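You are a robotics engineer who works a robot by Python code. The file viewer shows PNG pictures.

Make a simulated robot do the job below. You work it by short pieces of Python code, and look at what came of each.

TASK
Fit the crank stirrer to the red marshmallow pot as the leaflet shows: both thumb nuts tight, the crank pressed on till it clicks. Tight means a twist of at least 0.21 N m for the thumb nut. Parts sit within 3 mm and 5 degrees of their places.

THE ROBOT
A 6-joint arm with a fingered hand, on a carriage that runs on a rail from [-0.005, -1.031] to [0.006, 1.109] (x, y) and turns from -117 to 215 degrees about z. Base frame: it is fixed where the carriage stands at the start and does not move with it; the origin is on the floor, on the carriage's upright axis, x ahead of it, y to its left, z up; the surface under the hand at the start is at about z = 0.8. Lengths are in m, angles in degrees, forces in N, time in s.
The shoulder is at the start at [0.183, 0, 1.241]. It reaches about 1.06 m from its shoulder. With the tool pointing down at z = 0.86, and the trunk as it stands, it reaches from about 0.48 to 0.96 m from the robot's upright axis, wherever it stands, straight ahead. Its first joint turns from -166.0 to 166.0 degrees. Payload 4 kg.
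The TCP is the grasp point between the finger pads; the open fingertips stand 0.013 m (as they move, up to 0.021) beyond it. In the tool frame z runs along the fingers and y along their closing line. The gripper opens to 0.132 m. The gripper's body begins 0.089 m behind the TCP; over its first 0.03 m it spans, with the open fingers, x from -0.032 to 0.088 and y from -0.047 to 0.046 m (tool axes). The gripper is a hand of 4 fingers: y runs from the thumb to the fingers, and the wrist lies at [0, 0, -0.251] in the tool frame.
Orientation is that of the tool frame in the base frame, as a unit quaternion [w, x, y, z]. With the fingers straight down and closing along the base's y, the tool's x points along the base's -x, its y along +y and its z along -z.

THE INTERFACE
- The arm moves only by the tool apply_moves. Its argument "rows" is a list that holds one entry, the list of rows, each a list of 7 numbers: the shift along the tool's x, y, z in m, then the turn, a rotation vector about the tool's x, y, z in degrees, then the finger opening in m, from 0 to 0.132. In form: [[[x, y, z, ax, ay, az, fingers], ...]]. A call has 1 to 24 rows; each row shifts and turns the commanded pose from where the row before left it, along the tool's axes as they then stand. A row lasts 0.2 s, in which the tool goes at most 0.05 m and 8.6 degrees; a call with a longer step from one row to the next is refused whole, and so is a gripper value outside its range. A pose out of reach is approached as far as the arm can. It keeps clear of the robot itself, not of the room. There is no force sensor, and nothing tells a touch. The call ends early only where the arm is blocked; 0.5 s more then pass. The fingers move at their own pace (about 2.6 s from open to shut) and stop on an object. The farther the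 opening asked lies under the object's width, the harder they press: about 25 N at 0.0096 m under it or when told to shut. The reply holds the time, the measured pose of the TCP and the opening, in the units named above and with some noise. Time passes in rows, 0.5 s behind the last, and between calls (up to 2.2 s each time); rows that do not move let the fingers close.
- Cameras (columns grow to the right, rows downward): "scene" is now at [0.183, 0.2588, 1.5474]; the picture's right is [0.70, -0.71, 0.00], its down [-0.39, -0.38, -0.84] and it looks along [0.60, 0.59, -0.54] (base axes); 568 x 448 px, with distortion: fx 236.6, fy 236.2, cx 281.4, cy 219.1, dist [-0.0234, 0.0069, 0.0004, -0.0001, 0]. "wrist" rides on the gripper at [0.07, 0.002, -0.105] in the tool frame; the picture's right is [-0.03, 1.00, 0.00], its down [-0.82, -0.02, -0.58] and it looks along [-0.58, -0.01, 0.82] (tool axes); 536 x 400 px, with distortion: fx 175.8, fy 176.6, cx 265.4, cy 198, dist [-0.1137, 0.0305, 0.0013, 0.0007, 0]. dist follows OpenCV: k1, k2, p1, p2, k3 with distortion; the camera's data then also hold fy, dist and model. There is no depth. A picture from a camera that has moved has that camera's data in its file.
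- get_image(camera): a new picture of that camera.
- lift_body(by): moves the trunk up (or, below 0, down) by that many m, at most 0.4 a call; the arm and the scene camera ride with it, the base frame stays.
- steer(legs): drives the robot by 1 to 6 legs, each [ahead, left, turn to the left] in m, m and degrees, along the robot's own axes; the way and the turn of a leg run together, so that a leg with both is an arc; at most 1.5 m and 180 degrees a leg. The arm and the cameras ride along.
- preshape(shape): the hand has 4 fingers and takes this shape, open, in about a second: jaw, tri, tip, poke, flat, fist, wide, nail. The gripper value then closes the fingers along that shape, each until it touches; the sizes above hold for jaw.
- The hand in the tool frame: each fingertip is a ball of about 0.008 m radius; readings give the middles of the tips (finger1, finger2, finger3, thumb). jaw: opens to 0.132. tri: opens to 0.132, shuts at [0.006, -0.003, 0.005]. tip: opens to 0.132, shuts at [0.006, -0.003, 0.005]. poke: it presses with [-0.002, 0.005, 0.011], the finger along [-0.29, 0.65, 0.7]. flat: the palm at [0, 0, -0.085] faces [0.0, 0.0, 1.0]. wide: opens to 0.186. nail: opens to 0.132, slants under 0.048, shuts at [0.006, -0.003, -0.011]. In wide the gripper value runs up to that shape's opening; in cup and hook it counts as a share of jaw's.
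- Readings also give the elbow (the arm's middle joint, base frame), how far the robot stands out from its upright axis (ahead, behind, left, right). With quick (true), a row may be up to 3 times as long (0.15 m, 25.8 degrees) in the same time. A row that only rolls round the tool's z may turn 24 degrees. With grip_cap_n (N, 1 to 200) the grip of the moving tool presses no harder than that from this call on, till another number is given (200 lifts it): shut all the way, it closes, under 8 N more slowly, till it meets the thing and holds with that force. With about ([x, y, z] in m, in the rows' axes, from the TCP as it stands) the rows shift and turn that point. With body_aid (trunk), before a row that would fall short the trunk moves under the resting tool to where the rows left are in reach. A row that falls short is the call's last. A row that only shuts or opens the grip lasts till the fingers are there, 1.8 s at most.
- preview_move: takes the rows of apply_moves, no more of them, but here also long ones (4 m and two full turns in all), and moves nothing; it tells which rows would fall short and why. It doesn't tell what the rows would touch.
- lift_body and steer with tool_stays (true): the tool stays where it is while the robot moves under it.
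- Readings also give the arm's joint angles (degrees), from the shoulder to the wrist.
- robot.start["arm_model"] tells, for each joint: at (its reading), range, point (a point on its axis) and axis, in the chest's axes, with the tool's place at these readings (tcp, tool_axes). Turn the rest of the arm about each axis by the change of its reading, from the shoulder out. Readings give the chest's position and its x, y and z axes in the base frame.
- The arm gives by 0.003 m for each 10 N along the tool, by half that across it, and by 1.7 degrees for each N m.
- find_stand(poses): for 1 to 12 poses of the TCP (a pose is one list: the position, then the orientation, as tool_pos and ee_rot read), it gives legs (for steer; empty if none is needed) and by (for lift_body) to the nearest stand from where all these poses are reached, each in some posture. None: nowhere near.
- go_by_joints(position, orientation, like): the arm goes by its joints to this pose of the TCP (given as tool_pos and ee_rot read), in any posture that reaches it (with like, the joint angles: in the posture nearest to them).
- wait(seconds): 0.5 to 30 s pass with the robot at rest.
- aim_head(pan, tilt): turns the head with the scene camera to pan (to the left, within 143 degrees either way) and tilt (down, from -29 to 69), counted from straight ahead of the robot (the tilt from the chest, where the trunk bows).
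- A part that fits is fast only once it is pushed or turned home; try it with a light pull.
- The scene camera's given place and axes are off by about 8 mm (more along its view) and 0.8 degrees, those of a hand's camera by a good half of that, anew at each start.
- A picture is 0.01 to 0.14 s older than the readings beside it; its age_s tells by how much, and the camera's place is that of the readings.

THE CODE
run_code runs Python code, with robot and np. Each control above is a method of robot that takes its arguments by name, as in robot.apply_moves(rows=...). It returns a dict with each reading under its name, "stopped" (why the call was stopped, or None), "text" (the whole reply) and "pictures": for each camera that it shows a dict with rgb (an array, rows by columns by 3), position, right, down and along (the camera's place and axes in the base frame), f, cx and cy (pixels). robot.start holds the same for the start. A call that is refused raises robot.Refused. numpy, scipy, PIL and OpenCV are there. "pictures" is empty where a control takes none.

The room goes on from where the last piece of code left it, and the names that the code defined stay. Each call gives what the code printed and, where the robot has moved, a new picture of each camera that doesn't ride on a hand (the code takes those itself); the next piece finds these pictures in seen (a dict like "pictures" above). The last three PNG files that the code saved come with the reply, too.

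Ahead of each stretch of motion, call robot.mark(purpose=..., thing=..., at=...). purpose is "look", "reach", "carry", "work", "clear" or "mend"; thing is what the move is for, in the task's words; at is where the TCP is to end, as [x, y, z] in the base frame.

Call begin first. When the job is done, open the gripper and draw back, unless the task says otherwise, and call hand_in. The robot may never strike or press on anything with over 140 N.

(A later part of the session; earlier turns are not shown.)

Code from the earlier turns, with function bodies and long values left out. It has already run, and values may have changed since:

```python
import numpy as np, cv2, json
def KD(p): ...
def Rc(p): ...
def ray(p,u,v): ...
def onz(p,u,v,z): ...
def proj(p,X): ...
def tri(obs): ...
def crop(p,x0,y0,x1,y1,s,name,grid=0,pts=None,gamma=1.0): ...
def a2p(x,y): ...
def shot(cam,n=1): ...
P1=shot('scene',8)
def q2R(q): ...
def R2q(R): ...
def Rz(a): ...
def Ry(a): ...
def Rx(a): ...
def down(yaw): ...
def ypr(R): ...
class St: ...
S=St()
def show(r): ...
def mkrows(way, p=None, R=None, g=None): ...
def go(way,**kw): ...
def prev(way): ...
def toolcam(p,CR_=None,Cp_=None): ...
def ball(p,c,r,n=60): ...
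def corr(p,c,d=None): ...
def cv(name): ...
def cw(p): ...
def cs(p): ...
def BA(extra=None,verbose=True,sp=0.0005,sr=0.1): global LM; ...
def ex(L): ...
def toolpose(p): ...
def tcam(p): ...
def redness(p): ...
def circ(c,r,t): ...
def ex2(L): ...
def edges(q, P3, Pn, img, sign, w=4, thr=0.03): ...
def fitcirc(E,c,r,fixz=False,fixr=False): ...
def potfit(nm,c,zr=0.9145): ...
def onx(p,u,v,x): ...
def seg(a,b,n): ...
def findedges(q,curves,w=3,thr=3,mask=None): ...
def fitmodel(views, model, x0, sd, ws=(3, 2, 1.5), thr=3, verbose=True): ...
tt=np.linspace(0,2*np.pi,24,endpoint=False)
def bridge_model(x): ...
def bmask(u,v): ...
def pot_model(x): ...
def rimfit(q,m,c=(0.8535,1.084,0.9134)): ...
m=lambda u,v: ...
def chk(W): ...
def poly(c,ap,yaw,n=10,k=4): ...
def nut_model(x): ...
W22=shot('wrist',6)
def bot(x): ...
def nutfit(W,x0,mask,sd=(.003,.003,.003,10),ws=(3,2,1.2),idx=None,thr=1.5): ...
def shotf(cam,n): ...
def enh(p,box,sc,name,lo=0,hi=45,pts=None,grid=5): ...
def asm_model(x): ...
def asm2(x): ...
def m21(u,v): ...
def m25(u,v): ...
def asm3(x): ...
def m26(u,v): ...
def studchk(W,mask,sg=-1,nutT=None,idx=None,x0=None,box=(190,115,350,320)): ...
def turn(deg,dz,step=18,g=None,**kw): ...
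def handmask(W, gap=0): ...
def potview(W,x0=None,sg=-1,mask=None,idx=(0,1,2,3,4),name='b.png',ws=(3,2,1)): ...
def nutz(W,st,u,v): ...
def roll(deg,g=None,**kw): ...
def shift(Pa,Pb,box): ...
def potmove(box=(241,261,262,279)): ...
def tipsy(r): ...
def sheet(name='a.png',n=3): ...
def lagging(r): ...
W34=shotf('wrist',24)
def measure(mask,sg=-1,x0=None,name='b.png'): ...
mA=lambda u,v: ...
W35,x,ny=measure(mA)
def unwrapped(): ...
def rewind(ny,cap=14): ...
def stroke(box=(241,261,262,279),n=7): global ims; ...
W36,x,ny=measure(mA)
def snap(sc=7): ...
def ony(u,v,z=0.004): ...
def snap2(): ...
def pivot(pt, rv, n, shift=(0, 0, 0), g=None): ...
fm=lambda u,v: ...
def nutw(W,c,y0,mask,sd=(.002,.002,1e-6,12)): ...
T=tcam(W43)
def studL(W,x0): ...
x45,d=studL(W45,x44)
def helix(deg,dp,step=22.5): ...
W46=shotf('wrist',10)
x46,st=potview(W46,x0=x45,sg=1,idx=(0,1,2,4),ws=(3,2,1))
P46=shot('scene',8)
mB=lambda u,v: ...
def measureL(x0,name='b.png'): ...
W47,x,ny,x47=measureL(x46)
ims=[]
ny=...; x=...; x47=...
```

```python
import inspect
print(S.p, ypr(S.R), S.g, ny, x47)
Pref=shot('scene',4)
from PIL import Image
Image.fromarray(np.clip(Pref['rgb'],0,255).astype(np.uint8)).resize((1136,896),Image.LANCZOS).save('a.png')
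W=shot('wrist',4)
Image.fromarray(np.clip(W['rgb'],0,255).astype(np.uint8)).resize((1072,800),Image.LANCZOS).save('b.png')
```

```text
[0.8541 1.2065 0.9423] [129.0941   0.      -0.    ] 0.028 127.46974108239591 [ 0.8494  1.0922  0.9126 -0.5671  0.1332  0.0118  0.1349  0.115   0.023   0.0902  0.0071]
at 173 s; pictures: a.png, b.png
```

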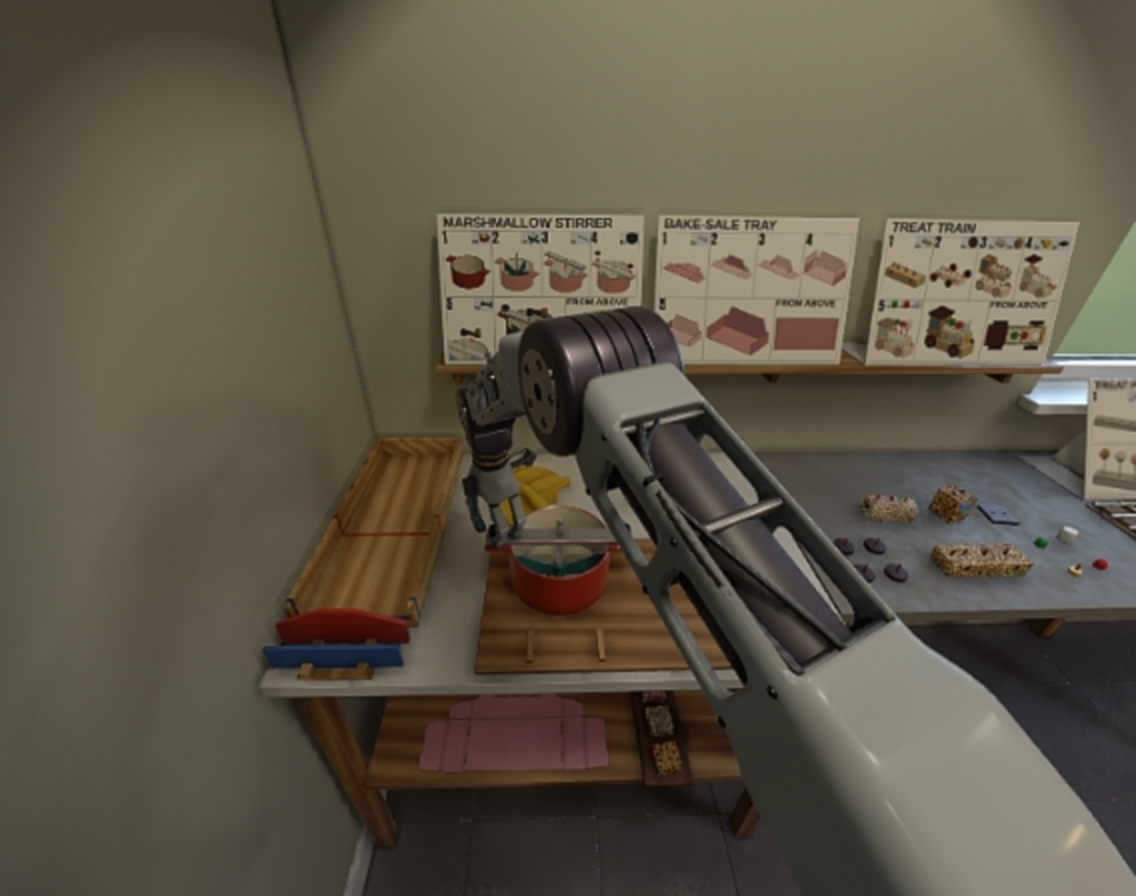

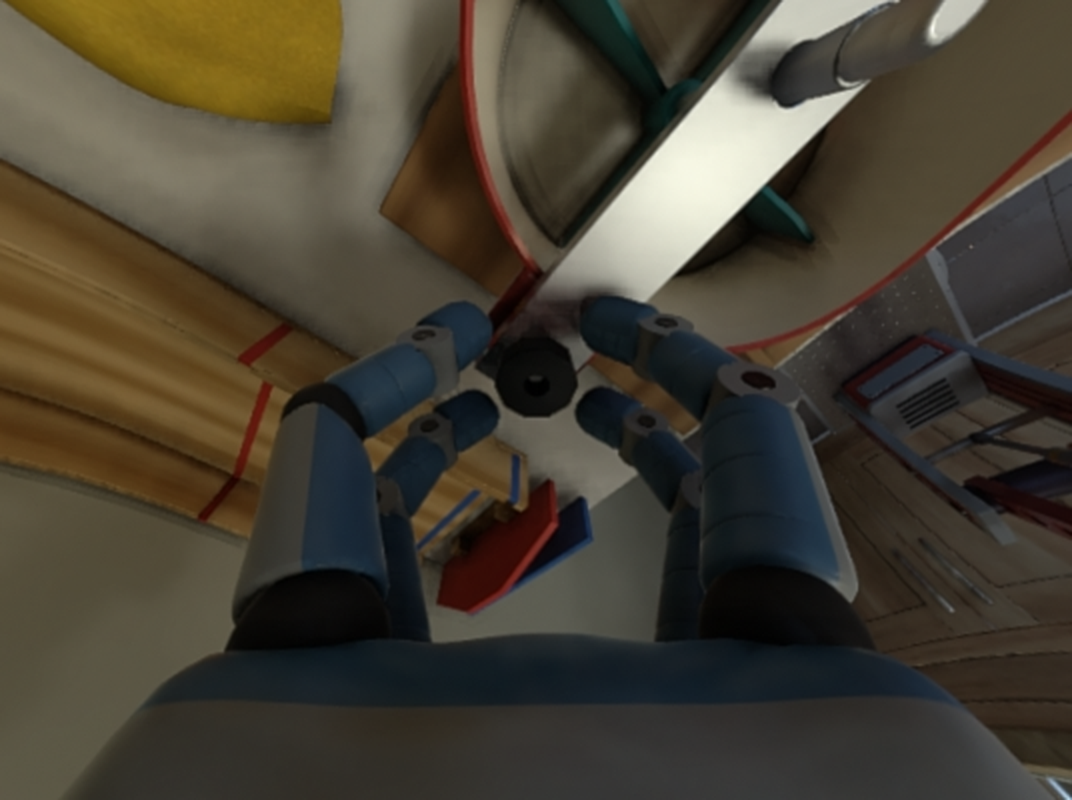

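```python
robot.mark(purpose='work',thing='second thumb nut',at=[0.8541,1.2065,0.9415])
PB=(256,284,302,310)
r=rewind(ny); print(unwrapped(), lagging(r))
ims=[]; snap()
r=turn(-180,-0.0006,step=22.5); snap(); d=potmove(PB); print('   lag mm',lagging(r).round(1))
for k in range(3):
    if np.abs(d).max()>0.5 or lagging(r)>1.5: break
    r=turn(-45,-0.00016,step=22.5); snap(); d=potmove(PB); print('   lag mm',lagging(r).round(1))
sheet(); print(unwrapped(), S.last['joint angles'])
```

```text
t 175.5 pos [0.8533, 1.2069, 0.9398] err mm [-0.8  0.4 -2.5] ypr [91.7   0.16  0.16] cmd [91.47  0.   -0.  ] open 0.0286 stop None
   j [-25.1, 65.6, 0.0, 60.5, 0.3, 54.1, -157.7] tips [[0.0176, 0.0222, 0.0052], [-0.0184, 0.0218, 0.0046], [-0.0182, -0.0222, 0.0045], [0.0174, -0.0214, 0.0055]]
t 177.0 pos [0.8532, 1.2072, 0.9394] err mm [-0.9  0.7 -2.9] ypr [91.46  0.16  0.16] cmd [91.47  0.   -0.  ] open 0.0027 stop None
   j [-25.1, 65.6, 0.0, 60.4, 0.3, 54.0, -157.5] tips [[0.0177, 0.0088, 0.0049], [-0.0184, 0.0101, 0.0051], [-0.0177, -0.0105, 0.0049], [0.0183, -0.0073, 0.0049]]
91.46974108239596 -0.9500000000000006
   cam yaw 91.48 give 0.01
t 179.2 pos [0.8544, 1.2077, 0.9376] err mm [ 0.3  1.2 -4.1] ypr [-88.22   0.16  -0.  ] cmd [-88.53   0.    -0.  ] open 0.0007 stop None
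   j [-25.2, 65.7, 0.0, 60.4, 0.0, 53.9, 22.4] tips [[0.0186, 0.0054, 0.0041], [-0.0177, 0.0064, 0.0025], [-0.0176, -0.0058, 0.0042], [0.0188, -0.0048, 0.0045]]
   cam yaw -88.15 give 0.38
   pot shift px [0.01 0.01] 0.996
   lag mm 0.0
t 180.5 pos [0.8543, 1.2076, 0.9375] err mm [ 0.2  1.1 -4.1] ypr [-133.23    0.2     0.16] cmd [-133.53    0.     -0.  ] open 0.0006 stop None
   j [-25.1, 65.7, 0.0, 60.4, 0.2, 54.0, 67.2] tips [[0.0186, 0.0054, 0.0041], [-0.0177, 0.0064, 0.0025], [-0.0176, -0.0058, 0.0042], [0.0188, -0.0048, 0.0045]]
   cam yaw -133.04 give 0.49
   pot shift px [-0.  0.] 0.996
   lag mm 0.0
t 181.4 pos [0.8542, 1.208, 0.9374] err mm [ 0.1  1.5 -4. ] ypr [-178.63    0.23    0.11] cmd [-178.53    0.     -0.  ] open 0.0007 stop None
   j [-25.1, 65.7, 0.0, 60.4, 0.4, 53.9, 112.5] tips [[0.0186, 0.0054, 0.0041], [-0.0177, 0.0064, 0.0025], [-0.0176, -0.0058, 0.0042], [0.0194, -0.0042, 0.0037]]
   cam yaw -178.57 give -0.04
   pot shift px [0.   0.01] 0.996
   lag mm -0.3
t 182.8 pos [0.8543, 1.208, 0.9375] err mm [ 0.2  1.5 -3.7] ypr [136.57   0.11   0.04] cmd [136.47   0.    -0.  ] open 0.0007 stop None
   j [-25.2, 65.8, 0.0, 60.2, 0.2, 54.1, 157.6] tips [[0.0186, 0.0054, 0.0041], [-0.0177, 0.0064, 0.0025], [-0.0176, -0.0058, 0.0042], [0.0194, -0.0042, 0.0037]]
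   cam yaw 136.56 give 0.09
   pot shift px [-0.03  0.07] 0.992
   lag mm -0.3
-223.53025891760436 [-25.2, 65.8, 0.0, 60.2, 0.2, 54.1, 157.6]
at 183 s; pictures: scene, a.png
```

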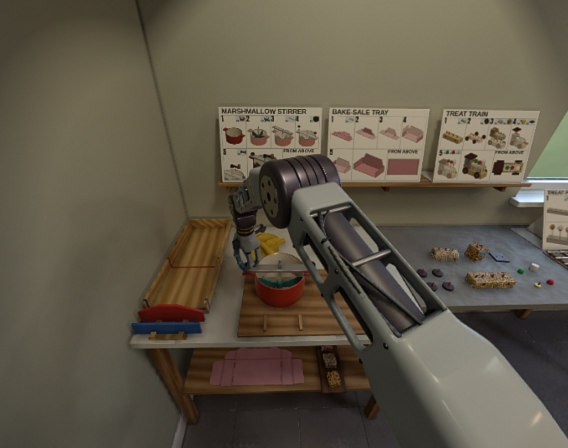

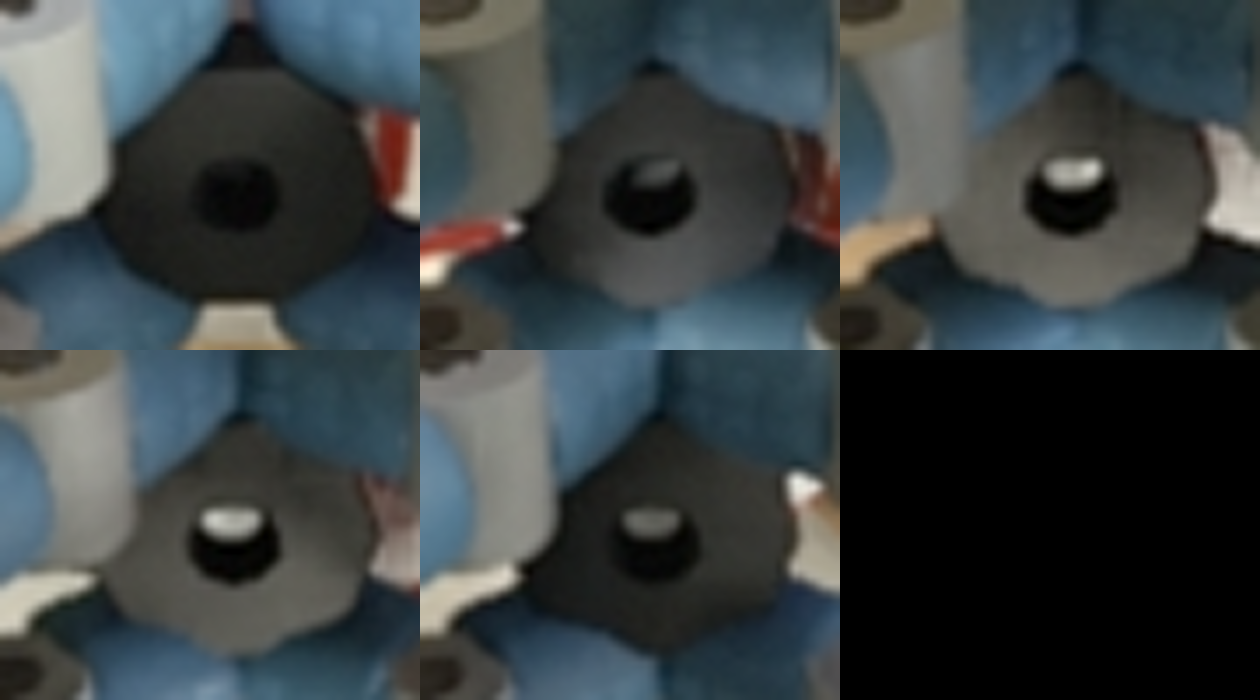

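```python
r=go([(None,None,0.028,1)])
W48,x,ny,x48=measureL(x47); potmove(PB)
```

```text
t 184.6 pos [0.8541, 1.2074, 0.9377] err mm [ 0.   0.9 -3.5] ypr [136.57   0.11   0.04] cmd [136.47   0.    -0.  ] open 0.0279 stop None
   j [-25.1, 65.7, 0.0, 60.4, 0.2, 54.1, 157.5] tips [[0.0182, 0.0217, 0.0049], [-0.0177, 0.0216, 0.0059], [-0.0179, -0.0212, 0.0053], [0.0172, -0.0223, 0.0049]]
n 67 med 0.199
rim [0.8501 1.0913 0.9133] 68 stud in tool [1.  0.1 2.8]
nut in tool mm [-0.   0.1 -1.8] rot 0.8 world yaw mod36 27.8 top above stud mm 4.6
   pot shift px [0.02 0.01] 0.997
at 185 s; pictures: scene, b.png
```

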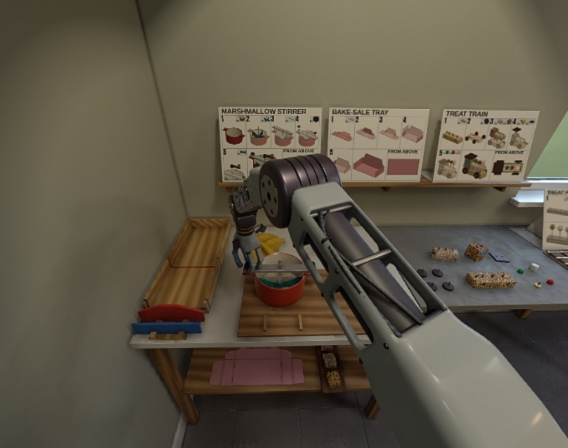

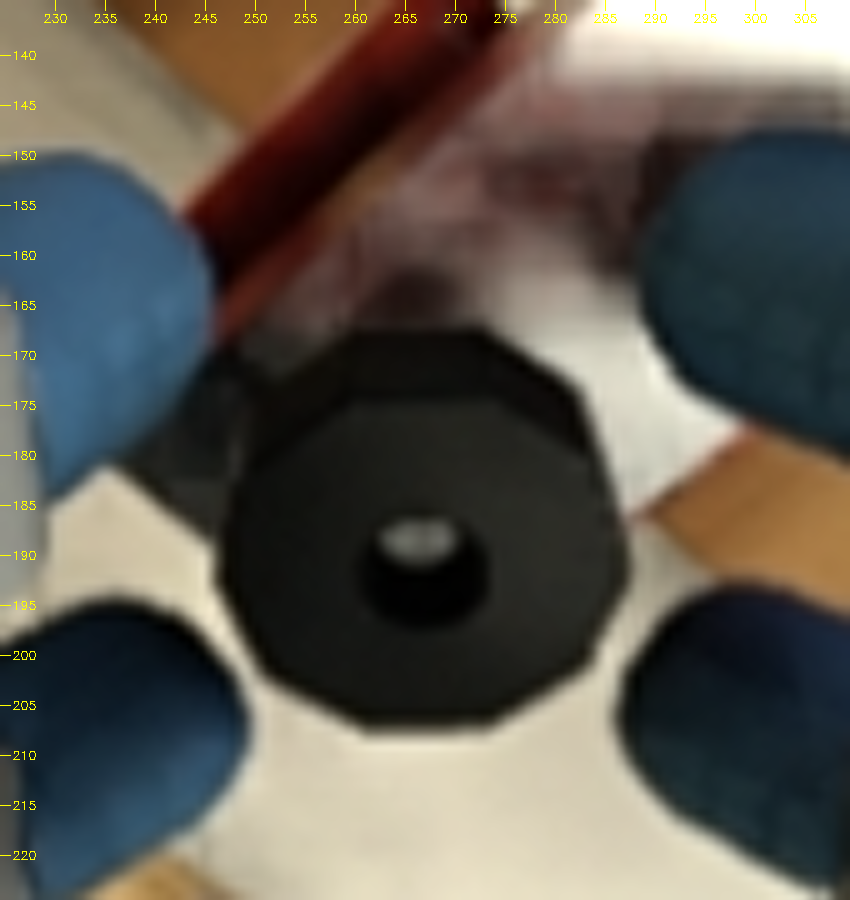

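```python
j1=S.last['joint angles'][0]; ymax=-91.2-j1+168
tgt=ny+36*np.floor((ymax-ny)/36); cur=unwrapped(); print(tgt,cur)
r=turn(tgt-cur,0.002,step=25.5)
W49,x,ny2,x49=measureL(x48)
```

```text
99.8492500225961 -223.53025891760436
t 187.7 pos [0.8545, 1.2058, 0.9402] err mm [ 0.4 -0.7 -3. ] ypr [100.46   0.    -0.  ] cmd [99.85  0.   -0.  ] open 0.0278 stop None
   j [-25.2, 65.3, 0.0, 60.9, 0.0, 53.7, -166.1] tips [[0.0182, 0.0217, 0.0049], [-0.0177, 0.0216, 0.0059], [-0.0179, -0.0212, 0.0053], [0.0172, -0.0223, 0.0049]]
n 60 med 0.119
rim [0.8501 1.0924 0.914 ] 73 stud in tool [ 0.3 -0.2  5.5]
nut in tool mm [-1.3  0.6  1.6] rot -0.4 world yaw mod36 28.7 top above stud mm 3.8
at 188 s; pictures: scene, b.png
```

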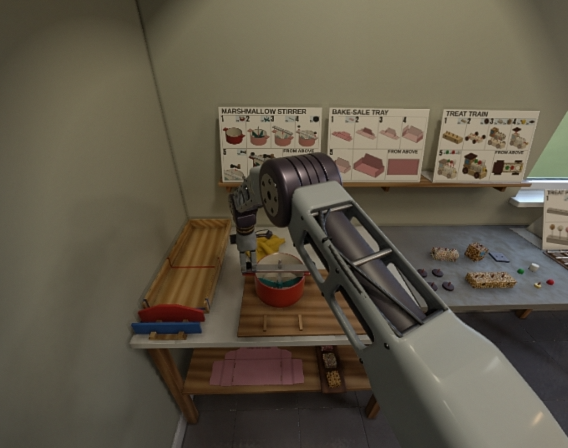

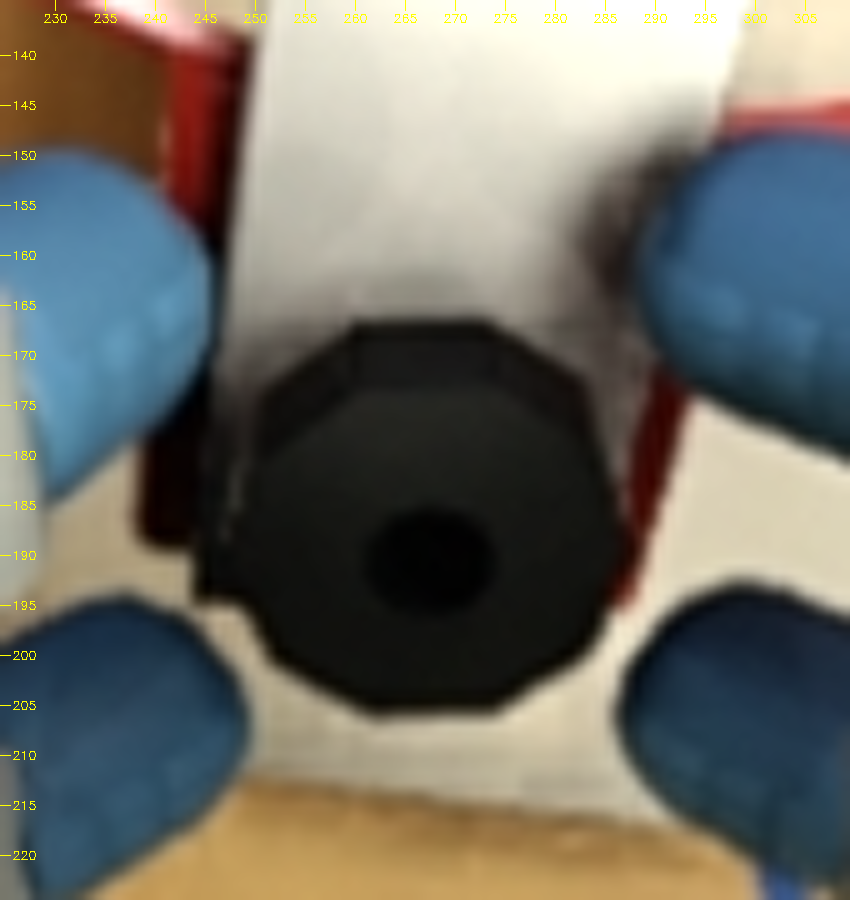

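```python
r=go([(None,None,0.0,1)],grip_cap_n=14); print(lagging(r))
def give():
    W=shot('wrist',1); a,b=toolpose(W); return ((ypr(b)[0]-ypr(S.R)[0]+180)%360-180)
ims=[]; snap()
for k in range(7):
    r=turn(-45,-0.00016,step=22.5); snap(); d=potmove(PB); gv=give(); print('   lag mm',lagging(r).round(1))
    if np.abs(d).max()>0.5 or lagging(r)>1.2 or gv>0.9: break
sheet(); print(unwrapped())
```

```text
t 189.9 pos [0.8538, 1.2068, 0.9394] err mm [-0.3  0.3 -3.8] ypr [100.14  -0.07   0.09] cmd [99.85  0.   -0.  ] open 0.0005 stop None
   j [-25.2, 65.4, 0.0, 60.9, 0.0, 53.7, -165.9] tips [[0.0184, 0.0049, 0.0036], [-0.0173, 0.0076, 0.0042], [-0.0183, -0.0084, 0.0054], [0.0186, -0.0041, 0.0046]]
-0.7999999999999998
   cam yaw 99.91 give 0.06
t 191.2 pos [0.8537, 1.2071, 0.9393] err mm [-0.4  0.6 -3.8] ypr [55.18 -0.1   0.05] cmd [54.85  0.   -0.  ] open 0.0 stop None
   j [-25.2, 65.3, 0.0, 60.9, 0.0, 53.6, -120.9] tips [[0.0178, 0.0036, 0.0038], [-0.0173, 0.0076, 0.0042], [-0.0175, -0.007, 0.0044], [0.0185, -0.0028, 0.0042]]
   cam yaw 55.23 give 0.39
   pot shift px [-0.    0.01] 0.993
   lag mm -0.1
t 192.1 pos [0.8534, 1.2084, 0.9388] err mm [-0.7  1.9 -4.1] ypr [10.33 -0.24 -0.09] cmd [ 9.85  0.   -0.  ] open 0.0 stop None
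   j [-25.3, 65.4, 0.0, 60.9, -0.2, 53.6, -75.8] tips [[0.0178, 0.0036, 0.0038], [-0.0173, 0.0076, 0.0042], [-0.0175, -0.007, 0.0044], [0.0185, -0.0028, 0.0042]]
   cam yaw 10.28 give 0.43
   pot shift px [-0.01  0.04] 0.993
   lag mm -0.1
t 192.9 pos [0.8536, 1.2084, 0.9389] err mm [-0.5  1.9 -3.9] ypr [-35.28   0.    -0.  ] cmd [-35.15   0.    -0.  ] open 0.0 stop None
   j [-25.3, 65.5, 0.0, 60.6, -0.2, 54.0, -30.3] tips [[0.0178, 0.0036, 0.0038], [-0.0173, 0.0076, 0.0042], [-0.0175, -0.007, 0.0044], [0.0185, -0.0028, 0.0042]]
   cam yaw -35.24 give -0.09
   pot shift px [0.08 0.03] 0.989
   lag mm -0.1
t 193.6 pos [0.8539, 1.2084, 0.9387] err mm [-0.2  1.9 -3.9] ypr [-79.7    0.22  -0.26] cmd [-80.15   0.    -0.  ] open 0.0 stop None
   j [-25.3, 65.7, 0.0, 60.1, -0.1, 54.5, 14.0] tips [[0.0178, 0.0036, 0.0038], [-0.0173, 0.0056, 0.0039], [-0.0175, -0.007, 0.0044], [0.0185, -0.0028, 0.0042]]
   cam yaw -79.64 give 0.51
   pot shift px [ 0.07 -0.  ] 0.994
   lag mm -1.1
t 194.6 pos [0.8558, 1.2064, 0.9388] err mm [ 1.7 -0.1 -3.6] ypr [-124.56    0.05   -0.15] cmd [-125.15    0.     -0.  ] open 0.0 stop None
   j [-25.2, 65.6, 0.0, 60.3, -0.1, 54.1, 58.8] tips [[0.0179, 0.0019, 0.0036], [-0.0183, 0.0071, 0.0038], [-0.0184, -0.0051, 0.0041], [0.0202, -0.005, 0.0049]]
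   cam yaw -124.54 give 0.61
   pot shift px [ 0.03 -0.01] 0.989
   lag mm 2.6
-125.15074997740409
at 195 s; pictures: scene, a.png
```

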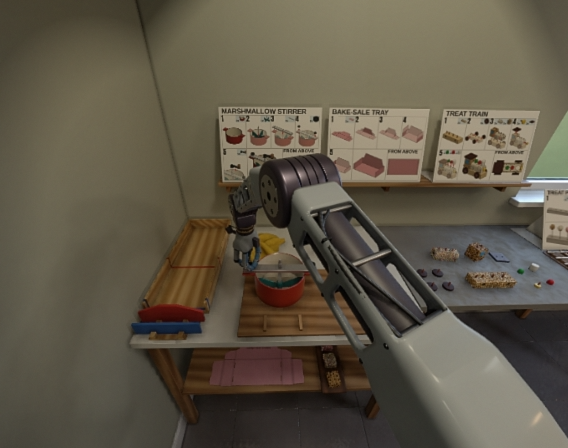

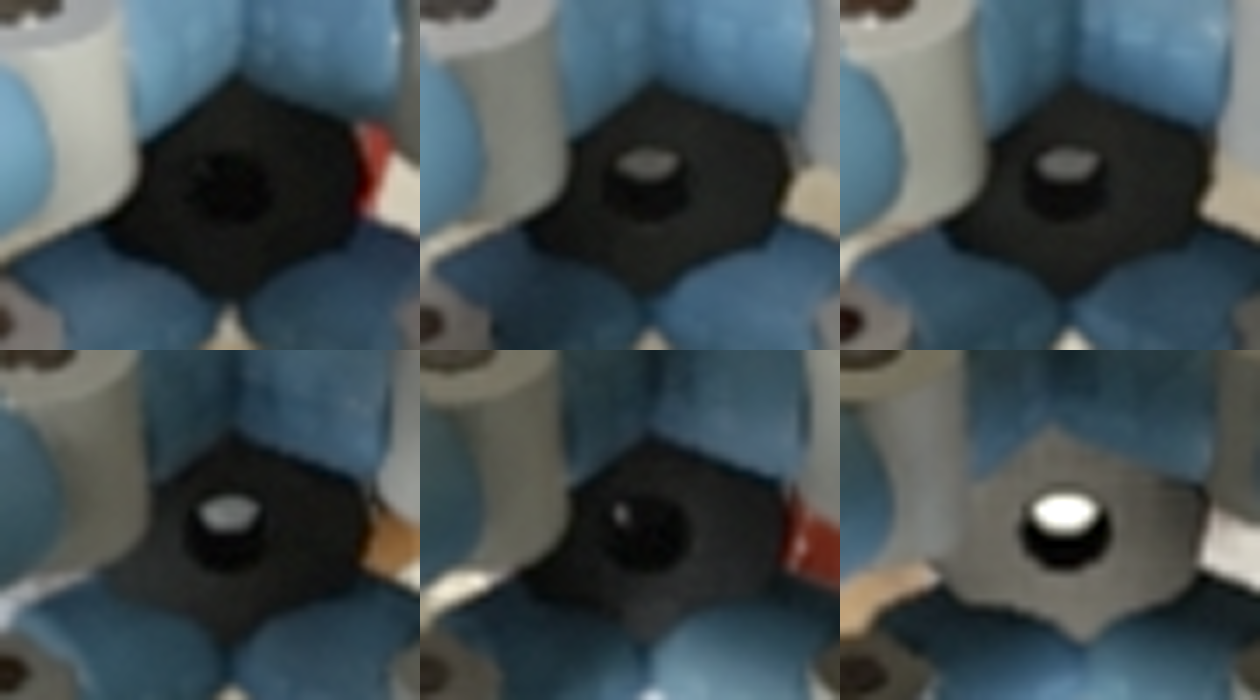

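```python
ims=[]; snap()
r=turn(-10,0,step=10); snap(); d=potmove(PB); print('   lag mm',lagging(r).round(1), 'give', np.mean([give() for _ in range(5)]))
sheet(n=2); print(unwrapped())
```

```text
cam yaw -124.54 give 0.61
t 195.1 pos [0.8555, 1.2064, 0.9389] err mm [ 1.4 -0.1 -3.5] ypr [-134.35    0.04    0.11] cmd [-135.15    0.     -0.  ] open 0.0 stop None
   j [-25.2, 65.5, 0.0, 60.6, 0.0, 53.8, 68.4] tips [[0.0179, 0.0019, 0.0036], [-0.0183, 0.0071, 0.0038], [-0.0176, -0.0045, 0.0042], [0.0202, -0.005, 0.0049]]
   cam yaw -134.16 give 0.99
   pot shift px [0.03 0.04] 0.993
   lag mm 2.9 give 0.9932671497007561
-135.15074997740416
at 195 s; pictures: scene, a.png
```

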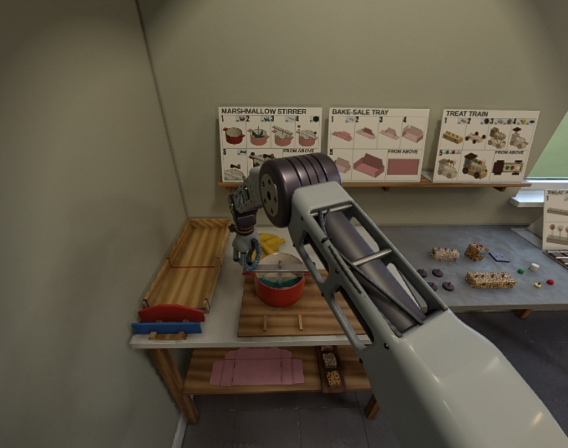

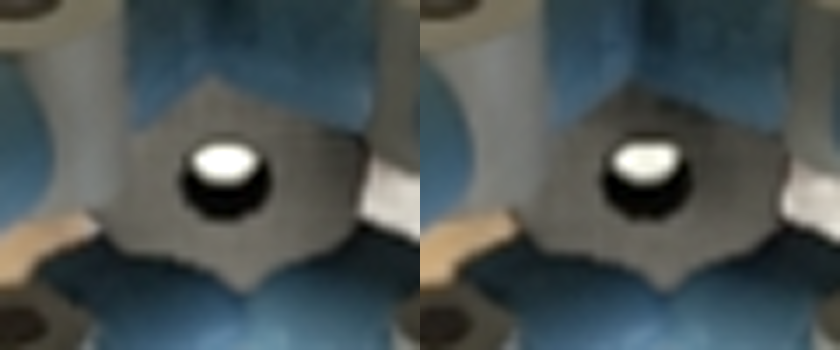

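```python
r=turn(-8,0,step=10); snap(); d=potmove(PB); print('   lag mm',lagging(r).round(1))
sheet(n=3); print(unwrapped())
```

```text
t 195.6 pos [0.8537, 1.2065, 0.9394] err mm [-0.4  0.  -3. ] ypr [-142.08   -0.33    0.11] cmd [-143.15    0.     -0.  ] open 0.0 stop None
   j [-25.2, 65.3, 0.0, 60.9, -0.1, 53.5, 76.4] tips [[0.0179, 0.0019, 0.0036], [-0.0183, 0.0071, 0.0038], [-0.0176, -0.0045, 0.0042], [0.0202, -0.005, 0.0049]]
   cam yaw -142.06 give 1.09
   pot shift px [-0.01  0.02] 0.992
   lag mm 2.9
-143.15074997740422
at 196 s; pictures: scene, a.png
```

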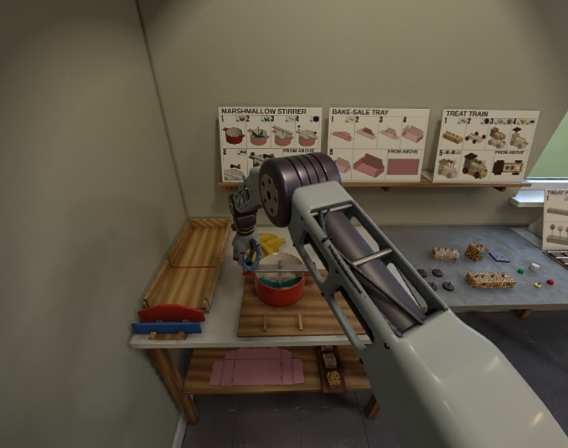

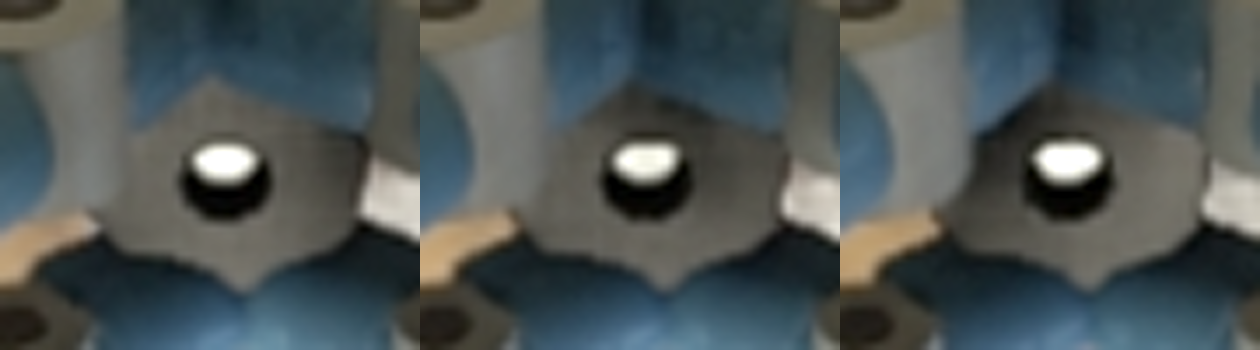

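```python
r=turn(-6,0,step=10); snap(); d=potmove(PB); print('   lag mm',lagging(r).round(1))
sheet(n=2); print(unwrapped())
```

```text
t 196.1 pos [0.8539, 1.2064, 0.9393] err mm [-0.2 -0.1 -3.1] ypr [-147.73    0.14    0.08] cmd [-149.15    0.     -0.  ] open 0.0 stop None
   j [-25.1, 65.6, 0.0, 60.5, 0.1, 54.0, 81.9] tips [[0.0179, 0.0019, 0.0036], [-0.0183, 0.0071, 0.0038], [-0.0176, -0.0045, 0.0042], [0.0202, -0.005, 0.0049]]
   cam yaw -147.87 give 1.28
   pot shift px [-0.01  0.06] 0.992
   lag mm 2.9
-149.15074997740427
at 196 s; pictures: scene, a.png
```

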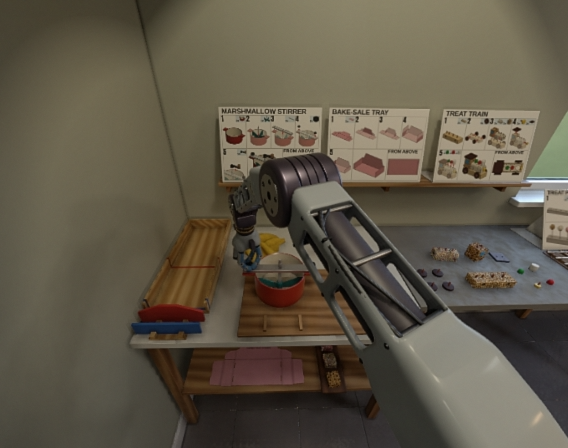

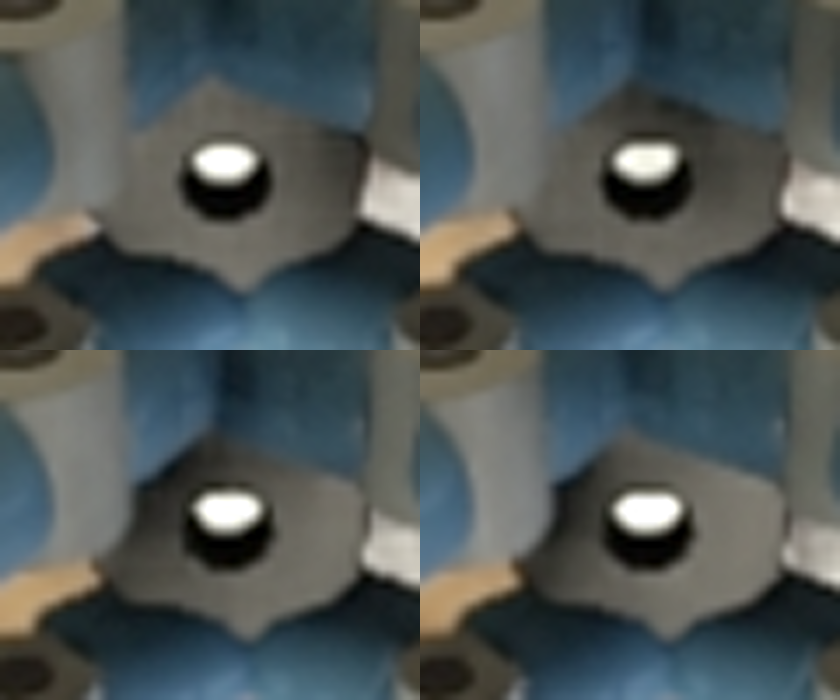

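```python
robot.mark(purpose='clear',thing='second thumb nut',at=[0.854,1.2065,0.99])
ims=[]
r=go([(None,Rz(2.5)@S.R,None,1),(None,None,0.012,1)]); snap(); potmove(PB)
W=shotf('wrist',8); enh(W,(215,135,320,235),9,'b.png',0,140)
```

```text
t 198.1 pos [0.8532, 1.2065, 0.9392] err mm [-0.9  0.  -3.2] ypr [-146.39   -0.08    0.14] cmd [-146.65    0.     -0.  ] open 0.0121 stop None
   j [-25.2, 65.5, 0.0, 60.7, 0.1, 53.8, 80.5] tips [[0.0181, 0.0143, 0.0057], [-0.018, 0.014, 0.0054], [-0.0184, -0.0139, 0.0049], [0.019, -0.014, 0.0051]]
   cam yaw -146.34 give 0.31
   pot shift px [0.06 0.01] 0.987
at 198 s; pictures: scene, b.png
```

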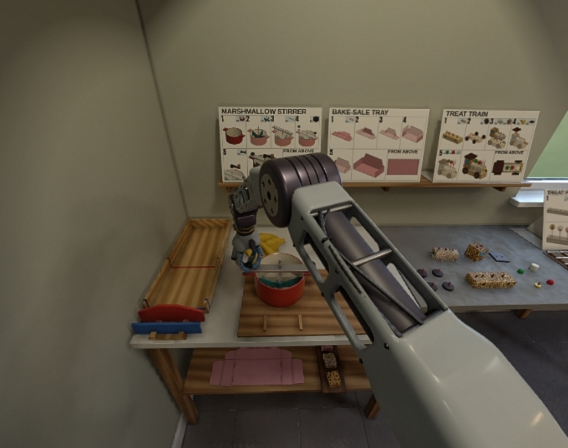

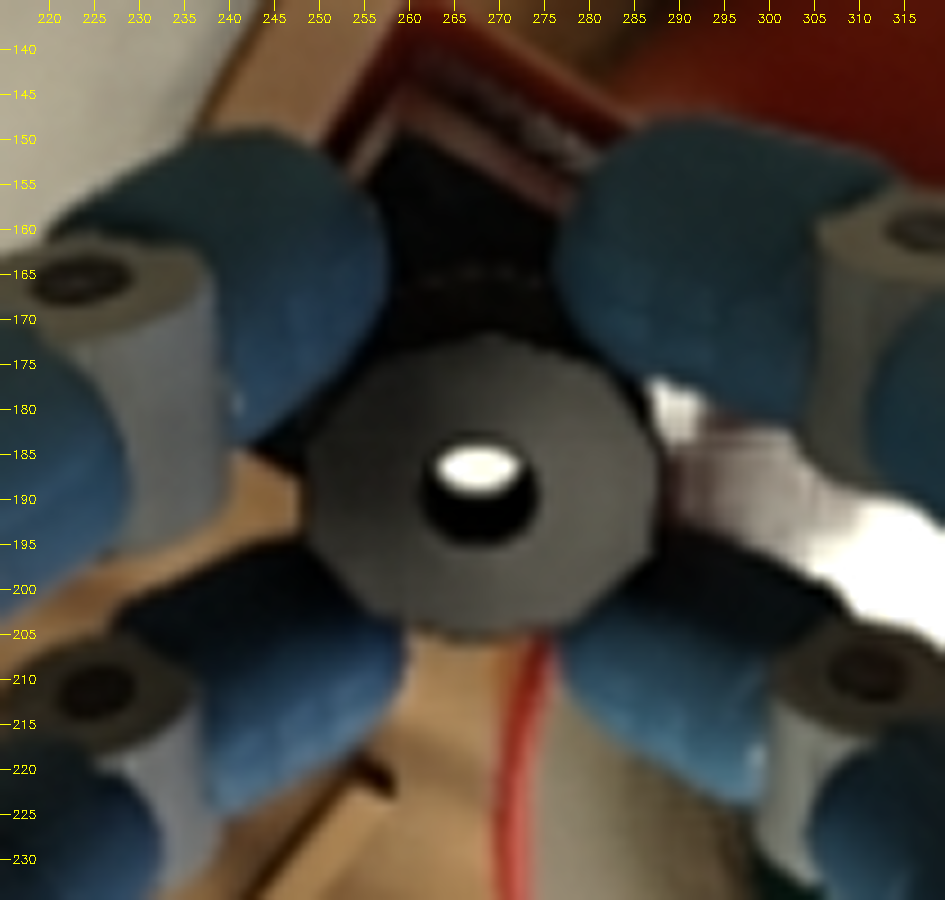

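```python
names=[k for k,v in globals().items() if isinstance(v,dict) and 'rgb' in v]
print(names)
c=np.array([0.686,0.678,0.83])
tiles=[]
for k in names:
    p=globals()[k]
    try:
        d=c-np.array(p['position']); z=d@np.array(p['along'])
        u=p['cx']+p['f']*(d@np.array(p['right']))/z; v=p['cy']+p['f']*(d@np.array(p['down']))/z
        h,w=p['rgb'].shape[:2]
        if z>0 and 0<u<w and 0<v<h: print(k,w,np.round(p['position'],3),round(u),round(v),'dist',np.linalg.norm(d).round(3))
    except Exception as e: pass
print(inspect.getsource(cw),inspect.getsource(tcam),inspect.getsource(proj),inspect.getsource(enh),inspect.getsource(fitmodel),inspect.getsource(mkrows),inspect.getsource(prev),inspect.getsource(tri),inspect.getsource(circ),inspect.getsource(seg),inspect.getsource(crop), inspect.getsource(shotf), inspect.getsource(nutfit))
```

```text
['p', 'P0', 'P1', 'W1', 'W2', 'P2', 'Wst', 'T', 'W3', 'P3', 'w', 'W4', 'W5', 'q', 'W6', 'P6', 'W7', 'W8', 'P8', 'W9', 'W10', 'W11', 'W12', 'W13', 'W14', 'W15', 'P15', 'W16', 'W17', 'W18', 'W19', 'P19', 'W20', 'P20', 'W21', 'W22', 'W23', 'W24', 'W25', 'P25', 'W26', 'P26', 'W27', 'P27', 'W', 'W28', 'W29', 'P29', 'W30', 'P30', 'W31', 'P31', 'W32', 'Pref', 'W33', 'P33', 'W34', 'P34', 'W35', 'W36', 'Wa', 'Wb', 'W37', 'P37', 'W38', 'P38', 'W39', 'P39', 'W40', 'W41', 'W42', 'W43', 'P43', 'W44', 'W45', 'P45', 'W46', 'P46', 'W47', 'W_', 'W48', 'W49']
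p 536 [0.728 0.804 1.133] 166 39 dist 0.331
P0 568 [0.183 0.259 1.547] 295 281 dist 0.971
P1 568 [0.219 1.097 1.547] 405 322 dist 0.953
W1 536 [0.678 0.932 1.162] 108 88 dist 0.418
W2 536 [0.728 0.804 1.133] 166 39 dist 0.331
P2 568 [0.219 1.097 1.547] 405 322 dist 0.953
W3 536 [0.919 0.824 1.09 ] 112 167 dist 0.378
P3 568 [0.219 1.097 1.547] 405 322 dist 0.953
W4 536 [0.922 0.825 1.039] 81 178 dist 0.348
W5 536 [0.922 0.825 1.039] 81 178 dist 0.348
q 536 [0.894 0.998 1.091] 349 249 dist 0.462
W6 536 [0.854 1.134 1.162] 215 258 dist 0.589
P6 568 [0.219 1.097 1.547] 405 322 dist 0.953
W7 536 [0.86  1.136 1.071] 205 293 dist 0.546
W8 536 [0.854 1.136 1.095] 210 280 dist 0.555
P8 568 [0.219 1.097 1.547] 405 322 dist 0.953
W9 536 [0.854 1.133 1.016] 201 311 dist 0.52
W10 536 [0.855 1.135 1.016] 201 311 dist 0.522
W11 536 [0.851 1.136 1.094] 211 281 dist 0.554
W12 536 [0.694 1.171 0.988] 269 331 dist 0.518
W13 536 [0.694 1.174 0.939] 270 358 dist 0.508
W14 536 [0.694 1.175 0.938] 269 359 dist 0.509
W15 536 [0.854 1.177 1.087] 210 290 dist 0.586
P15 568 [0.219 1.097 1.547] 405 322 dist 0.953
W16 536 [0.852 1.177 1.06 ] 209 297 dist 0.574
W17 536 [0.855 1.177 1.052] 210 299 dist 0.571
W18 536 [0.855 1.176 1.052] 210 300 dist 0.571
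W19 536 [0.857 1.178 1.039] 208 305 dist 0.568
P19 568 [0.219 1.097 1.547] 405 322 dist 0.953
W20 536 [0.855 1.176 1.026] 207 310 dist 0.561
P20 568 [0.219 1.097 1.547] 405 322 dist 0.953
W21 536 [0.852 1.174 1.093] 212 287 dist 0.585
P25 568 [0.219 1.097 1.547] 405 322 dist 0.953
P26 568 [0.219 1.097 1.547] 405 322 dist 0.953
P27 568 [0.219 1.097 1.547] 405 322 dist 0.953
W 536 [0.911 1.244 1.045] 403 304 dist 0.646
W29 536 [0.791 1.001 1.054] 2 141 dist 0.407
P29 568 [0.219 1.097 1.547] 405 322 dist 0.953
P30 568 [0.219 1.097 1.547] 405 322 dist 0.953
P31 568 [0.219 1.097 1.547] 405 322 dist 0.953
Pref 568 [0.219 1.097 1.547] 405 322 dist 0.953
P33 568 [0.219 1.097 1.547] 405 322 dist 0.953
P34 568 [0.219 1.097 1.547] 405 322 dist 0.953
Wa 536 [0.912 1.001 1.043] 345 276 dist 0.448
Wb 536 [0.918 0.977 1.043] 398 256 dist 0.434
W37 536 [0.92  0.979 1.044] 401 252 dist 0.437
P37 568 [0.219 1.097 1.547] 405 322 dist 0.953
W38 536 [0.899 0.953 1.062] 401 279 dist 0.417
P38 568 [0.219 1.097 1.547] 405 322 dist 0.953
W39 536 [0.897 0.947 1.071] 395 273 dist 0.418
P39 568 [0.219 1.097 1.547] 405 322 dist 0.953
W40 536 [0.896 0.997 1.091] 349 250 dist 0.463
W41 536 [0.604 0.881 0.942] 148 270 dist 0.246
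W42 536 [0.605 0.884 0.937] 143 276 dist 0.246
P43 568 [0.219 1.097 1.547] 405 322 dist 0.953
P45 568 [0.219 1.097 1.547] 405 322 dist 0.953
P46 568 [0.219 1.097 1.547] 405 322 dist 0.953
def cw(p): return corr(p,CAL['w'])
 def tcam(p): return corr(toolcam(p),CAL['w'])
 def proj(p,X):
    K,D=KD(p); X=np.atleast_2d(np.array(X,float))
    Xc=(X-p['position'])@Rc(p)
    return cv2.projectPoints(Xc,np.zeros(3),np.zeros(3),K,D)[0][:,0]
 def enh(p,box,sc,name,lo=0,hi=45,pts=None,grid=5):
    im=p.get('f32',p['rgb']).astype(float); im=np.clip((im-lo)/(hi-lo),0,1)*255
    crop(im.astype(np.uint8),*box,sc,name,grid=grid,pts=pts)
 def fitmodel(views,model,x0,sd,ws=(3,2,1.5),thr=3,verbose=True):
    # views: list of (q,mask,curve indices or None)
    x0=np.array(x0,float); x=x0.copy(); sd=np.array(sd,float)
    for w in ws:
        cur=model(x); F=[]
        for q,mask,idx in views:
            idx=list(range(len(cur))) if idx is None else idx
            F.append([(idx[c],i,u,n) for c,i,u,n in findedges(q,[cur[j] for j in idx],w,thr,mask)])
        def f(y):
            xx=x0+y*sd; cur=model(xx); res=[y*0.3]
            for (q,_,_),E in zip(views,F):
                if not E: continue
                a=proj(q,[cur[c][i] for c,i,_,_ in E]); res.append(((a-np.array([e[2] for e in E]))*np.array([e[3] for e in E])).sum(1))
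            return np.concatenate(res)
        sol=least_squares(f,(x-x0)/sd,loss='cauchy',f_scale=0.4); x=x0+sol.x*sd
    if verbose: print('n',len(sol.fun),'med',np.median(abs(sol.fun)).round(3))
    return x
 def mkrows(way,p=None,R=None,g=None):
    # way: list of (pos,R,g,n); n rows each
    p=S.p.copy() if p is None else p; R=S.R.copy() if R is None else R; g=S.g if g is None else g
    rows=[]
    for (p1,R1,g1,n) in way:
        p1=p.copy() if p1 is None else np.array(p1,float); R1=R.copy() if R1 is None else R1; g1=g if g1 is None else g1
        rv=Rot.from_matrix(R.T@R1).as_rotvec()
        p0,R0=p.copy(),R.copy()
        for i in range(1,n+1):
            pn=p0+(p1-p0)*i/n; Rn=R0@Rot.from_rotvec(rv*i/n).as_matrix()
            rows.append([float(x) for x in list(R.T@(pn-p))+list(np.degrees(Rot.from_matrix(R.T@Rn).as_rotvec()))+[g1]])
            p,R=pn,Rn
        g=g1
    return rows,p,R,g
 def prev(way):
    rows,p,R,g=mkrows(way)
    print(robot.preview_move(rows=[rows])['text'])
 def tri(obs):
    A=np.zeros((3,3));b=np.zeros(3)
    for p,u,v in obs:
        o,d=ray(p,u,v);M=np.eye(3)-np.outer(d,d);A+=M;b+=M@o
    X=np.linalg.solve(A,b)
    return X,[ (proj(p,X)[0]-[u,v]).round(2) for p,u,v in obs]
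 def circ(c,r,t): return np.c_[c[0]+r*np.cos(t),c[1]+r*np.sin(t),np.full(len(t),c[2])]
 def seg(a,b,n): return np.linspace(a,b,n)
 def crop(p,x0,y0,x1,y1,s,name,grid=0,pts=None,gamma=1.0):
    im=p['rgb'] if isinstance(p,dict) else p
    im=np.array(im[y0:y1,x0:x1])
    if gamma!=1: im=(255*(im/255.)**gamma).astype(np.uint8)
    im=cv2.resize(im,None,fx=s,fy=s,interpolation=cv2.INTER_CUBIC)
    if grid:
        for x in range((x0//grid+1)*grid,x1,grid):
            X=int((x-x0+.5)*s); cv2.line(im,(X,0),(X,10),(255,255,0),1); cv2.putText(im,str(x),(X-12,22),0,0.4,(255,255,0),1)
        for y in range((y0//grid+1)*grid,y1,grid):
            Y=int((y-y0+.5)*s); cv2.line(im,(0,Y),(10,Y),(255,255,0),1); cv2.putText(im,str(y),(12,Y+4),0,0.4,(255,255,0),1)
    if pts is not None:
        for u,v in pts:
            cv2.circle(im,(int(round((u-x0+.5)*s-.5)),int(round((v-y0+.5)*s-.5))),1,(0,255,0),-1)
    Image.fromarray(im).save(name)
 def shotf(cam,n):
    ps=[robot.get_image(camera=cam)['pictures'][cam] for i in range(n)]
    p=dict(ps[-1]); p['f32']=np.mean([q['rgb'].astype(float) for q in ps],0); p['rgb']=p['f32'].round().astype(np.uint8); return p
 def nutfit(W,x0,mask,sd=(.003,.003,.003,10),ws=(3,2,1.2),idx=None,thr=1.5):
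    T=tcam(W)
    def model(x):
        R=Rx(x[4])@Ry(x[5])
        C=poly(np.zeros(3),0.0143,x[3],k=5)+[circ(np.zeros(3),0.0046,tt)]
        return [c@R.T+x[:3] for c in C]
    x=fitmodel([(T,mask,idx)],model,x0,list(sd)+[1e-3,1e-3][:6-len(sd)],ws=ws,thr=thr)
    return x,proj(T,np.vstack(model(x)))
at 198 s; pictures: none, as the robot has not moved
```

```python
def tile(p,c,hw,sc,gam=0.7):
    u,v=proj(p,c)[0]; u=int(u);v=int(v); im=p['rgb']
    im=cv2.copyMakeBorder(im,hw,hw,hw,hw,cv2.BORDER_CONSTANT)
    im=im[v:v+2*hw,u:u+2*hw]
    im=(255*(im/255.)**gam).astype(np.uint8)
    return cv2.resize(im,(sc,sc),interpolation=cv2.INTER_CUBIC)
T6=[tile(globals()[k],c,hw,420) for k,hw in [('W1',45),('W2',55),('W3',45),('W41',70),('P0',25),('P1',25)]]
Image.fromarray(np.vstack([np.hstack(T6[:3]),np.hstack(T6[3:])])).save('a.png')
crop(P1,215,104,325,185,11,'b.png')
print(np.round(W22['position'],3))
Image.fromarray(W22['rgb']).resize((1072,800),Image.LANCZOS).save('c.png')
```

```text
[0.616 0.92  0.968]
at 198 s; pictures: a.png, b.png, c.png
```

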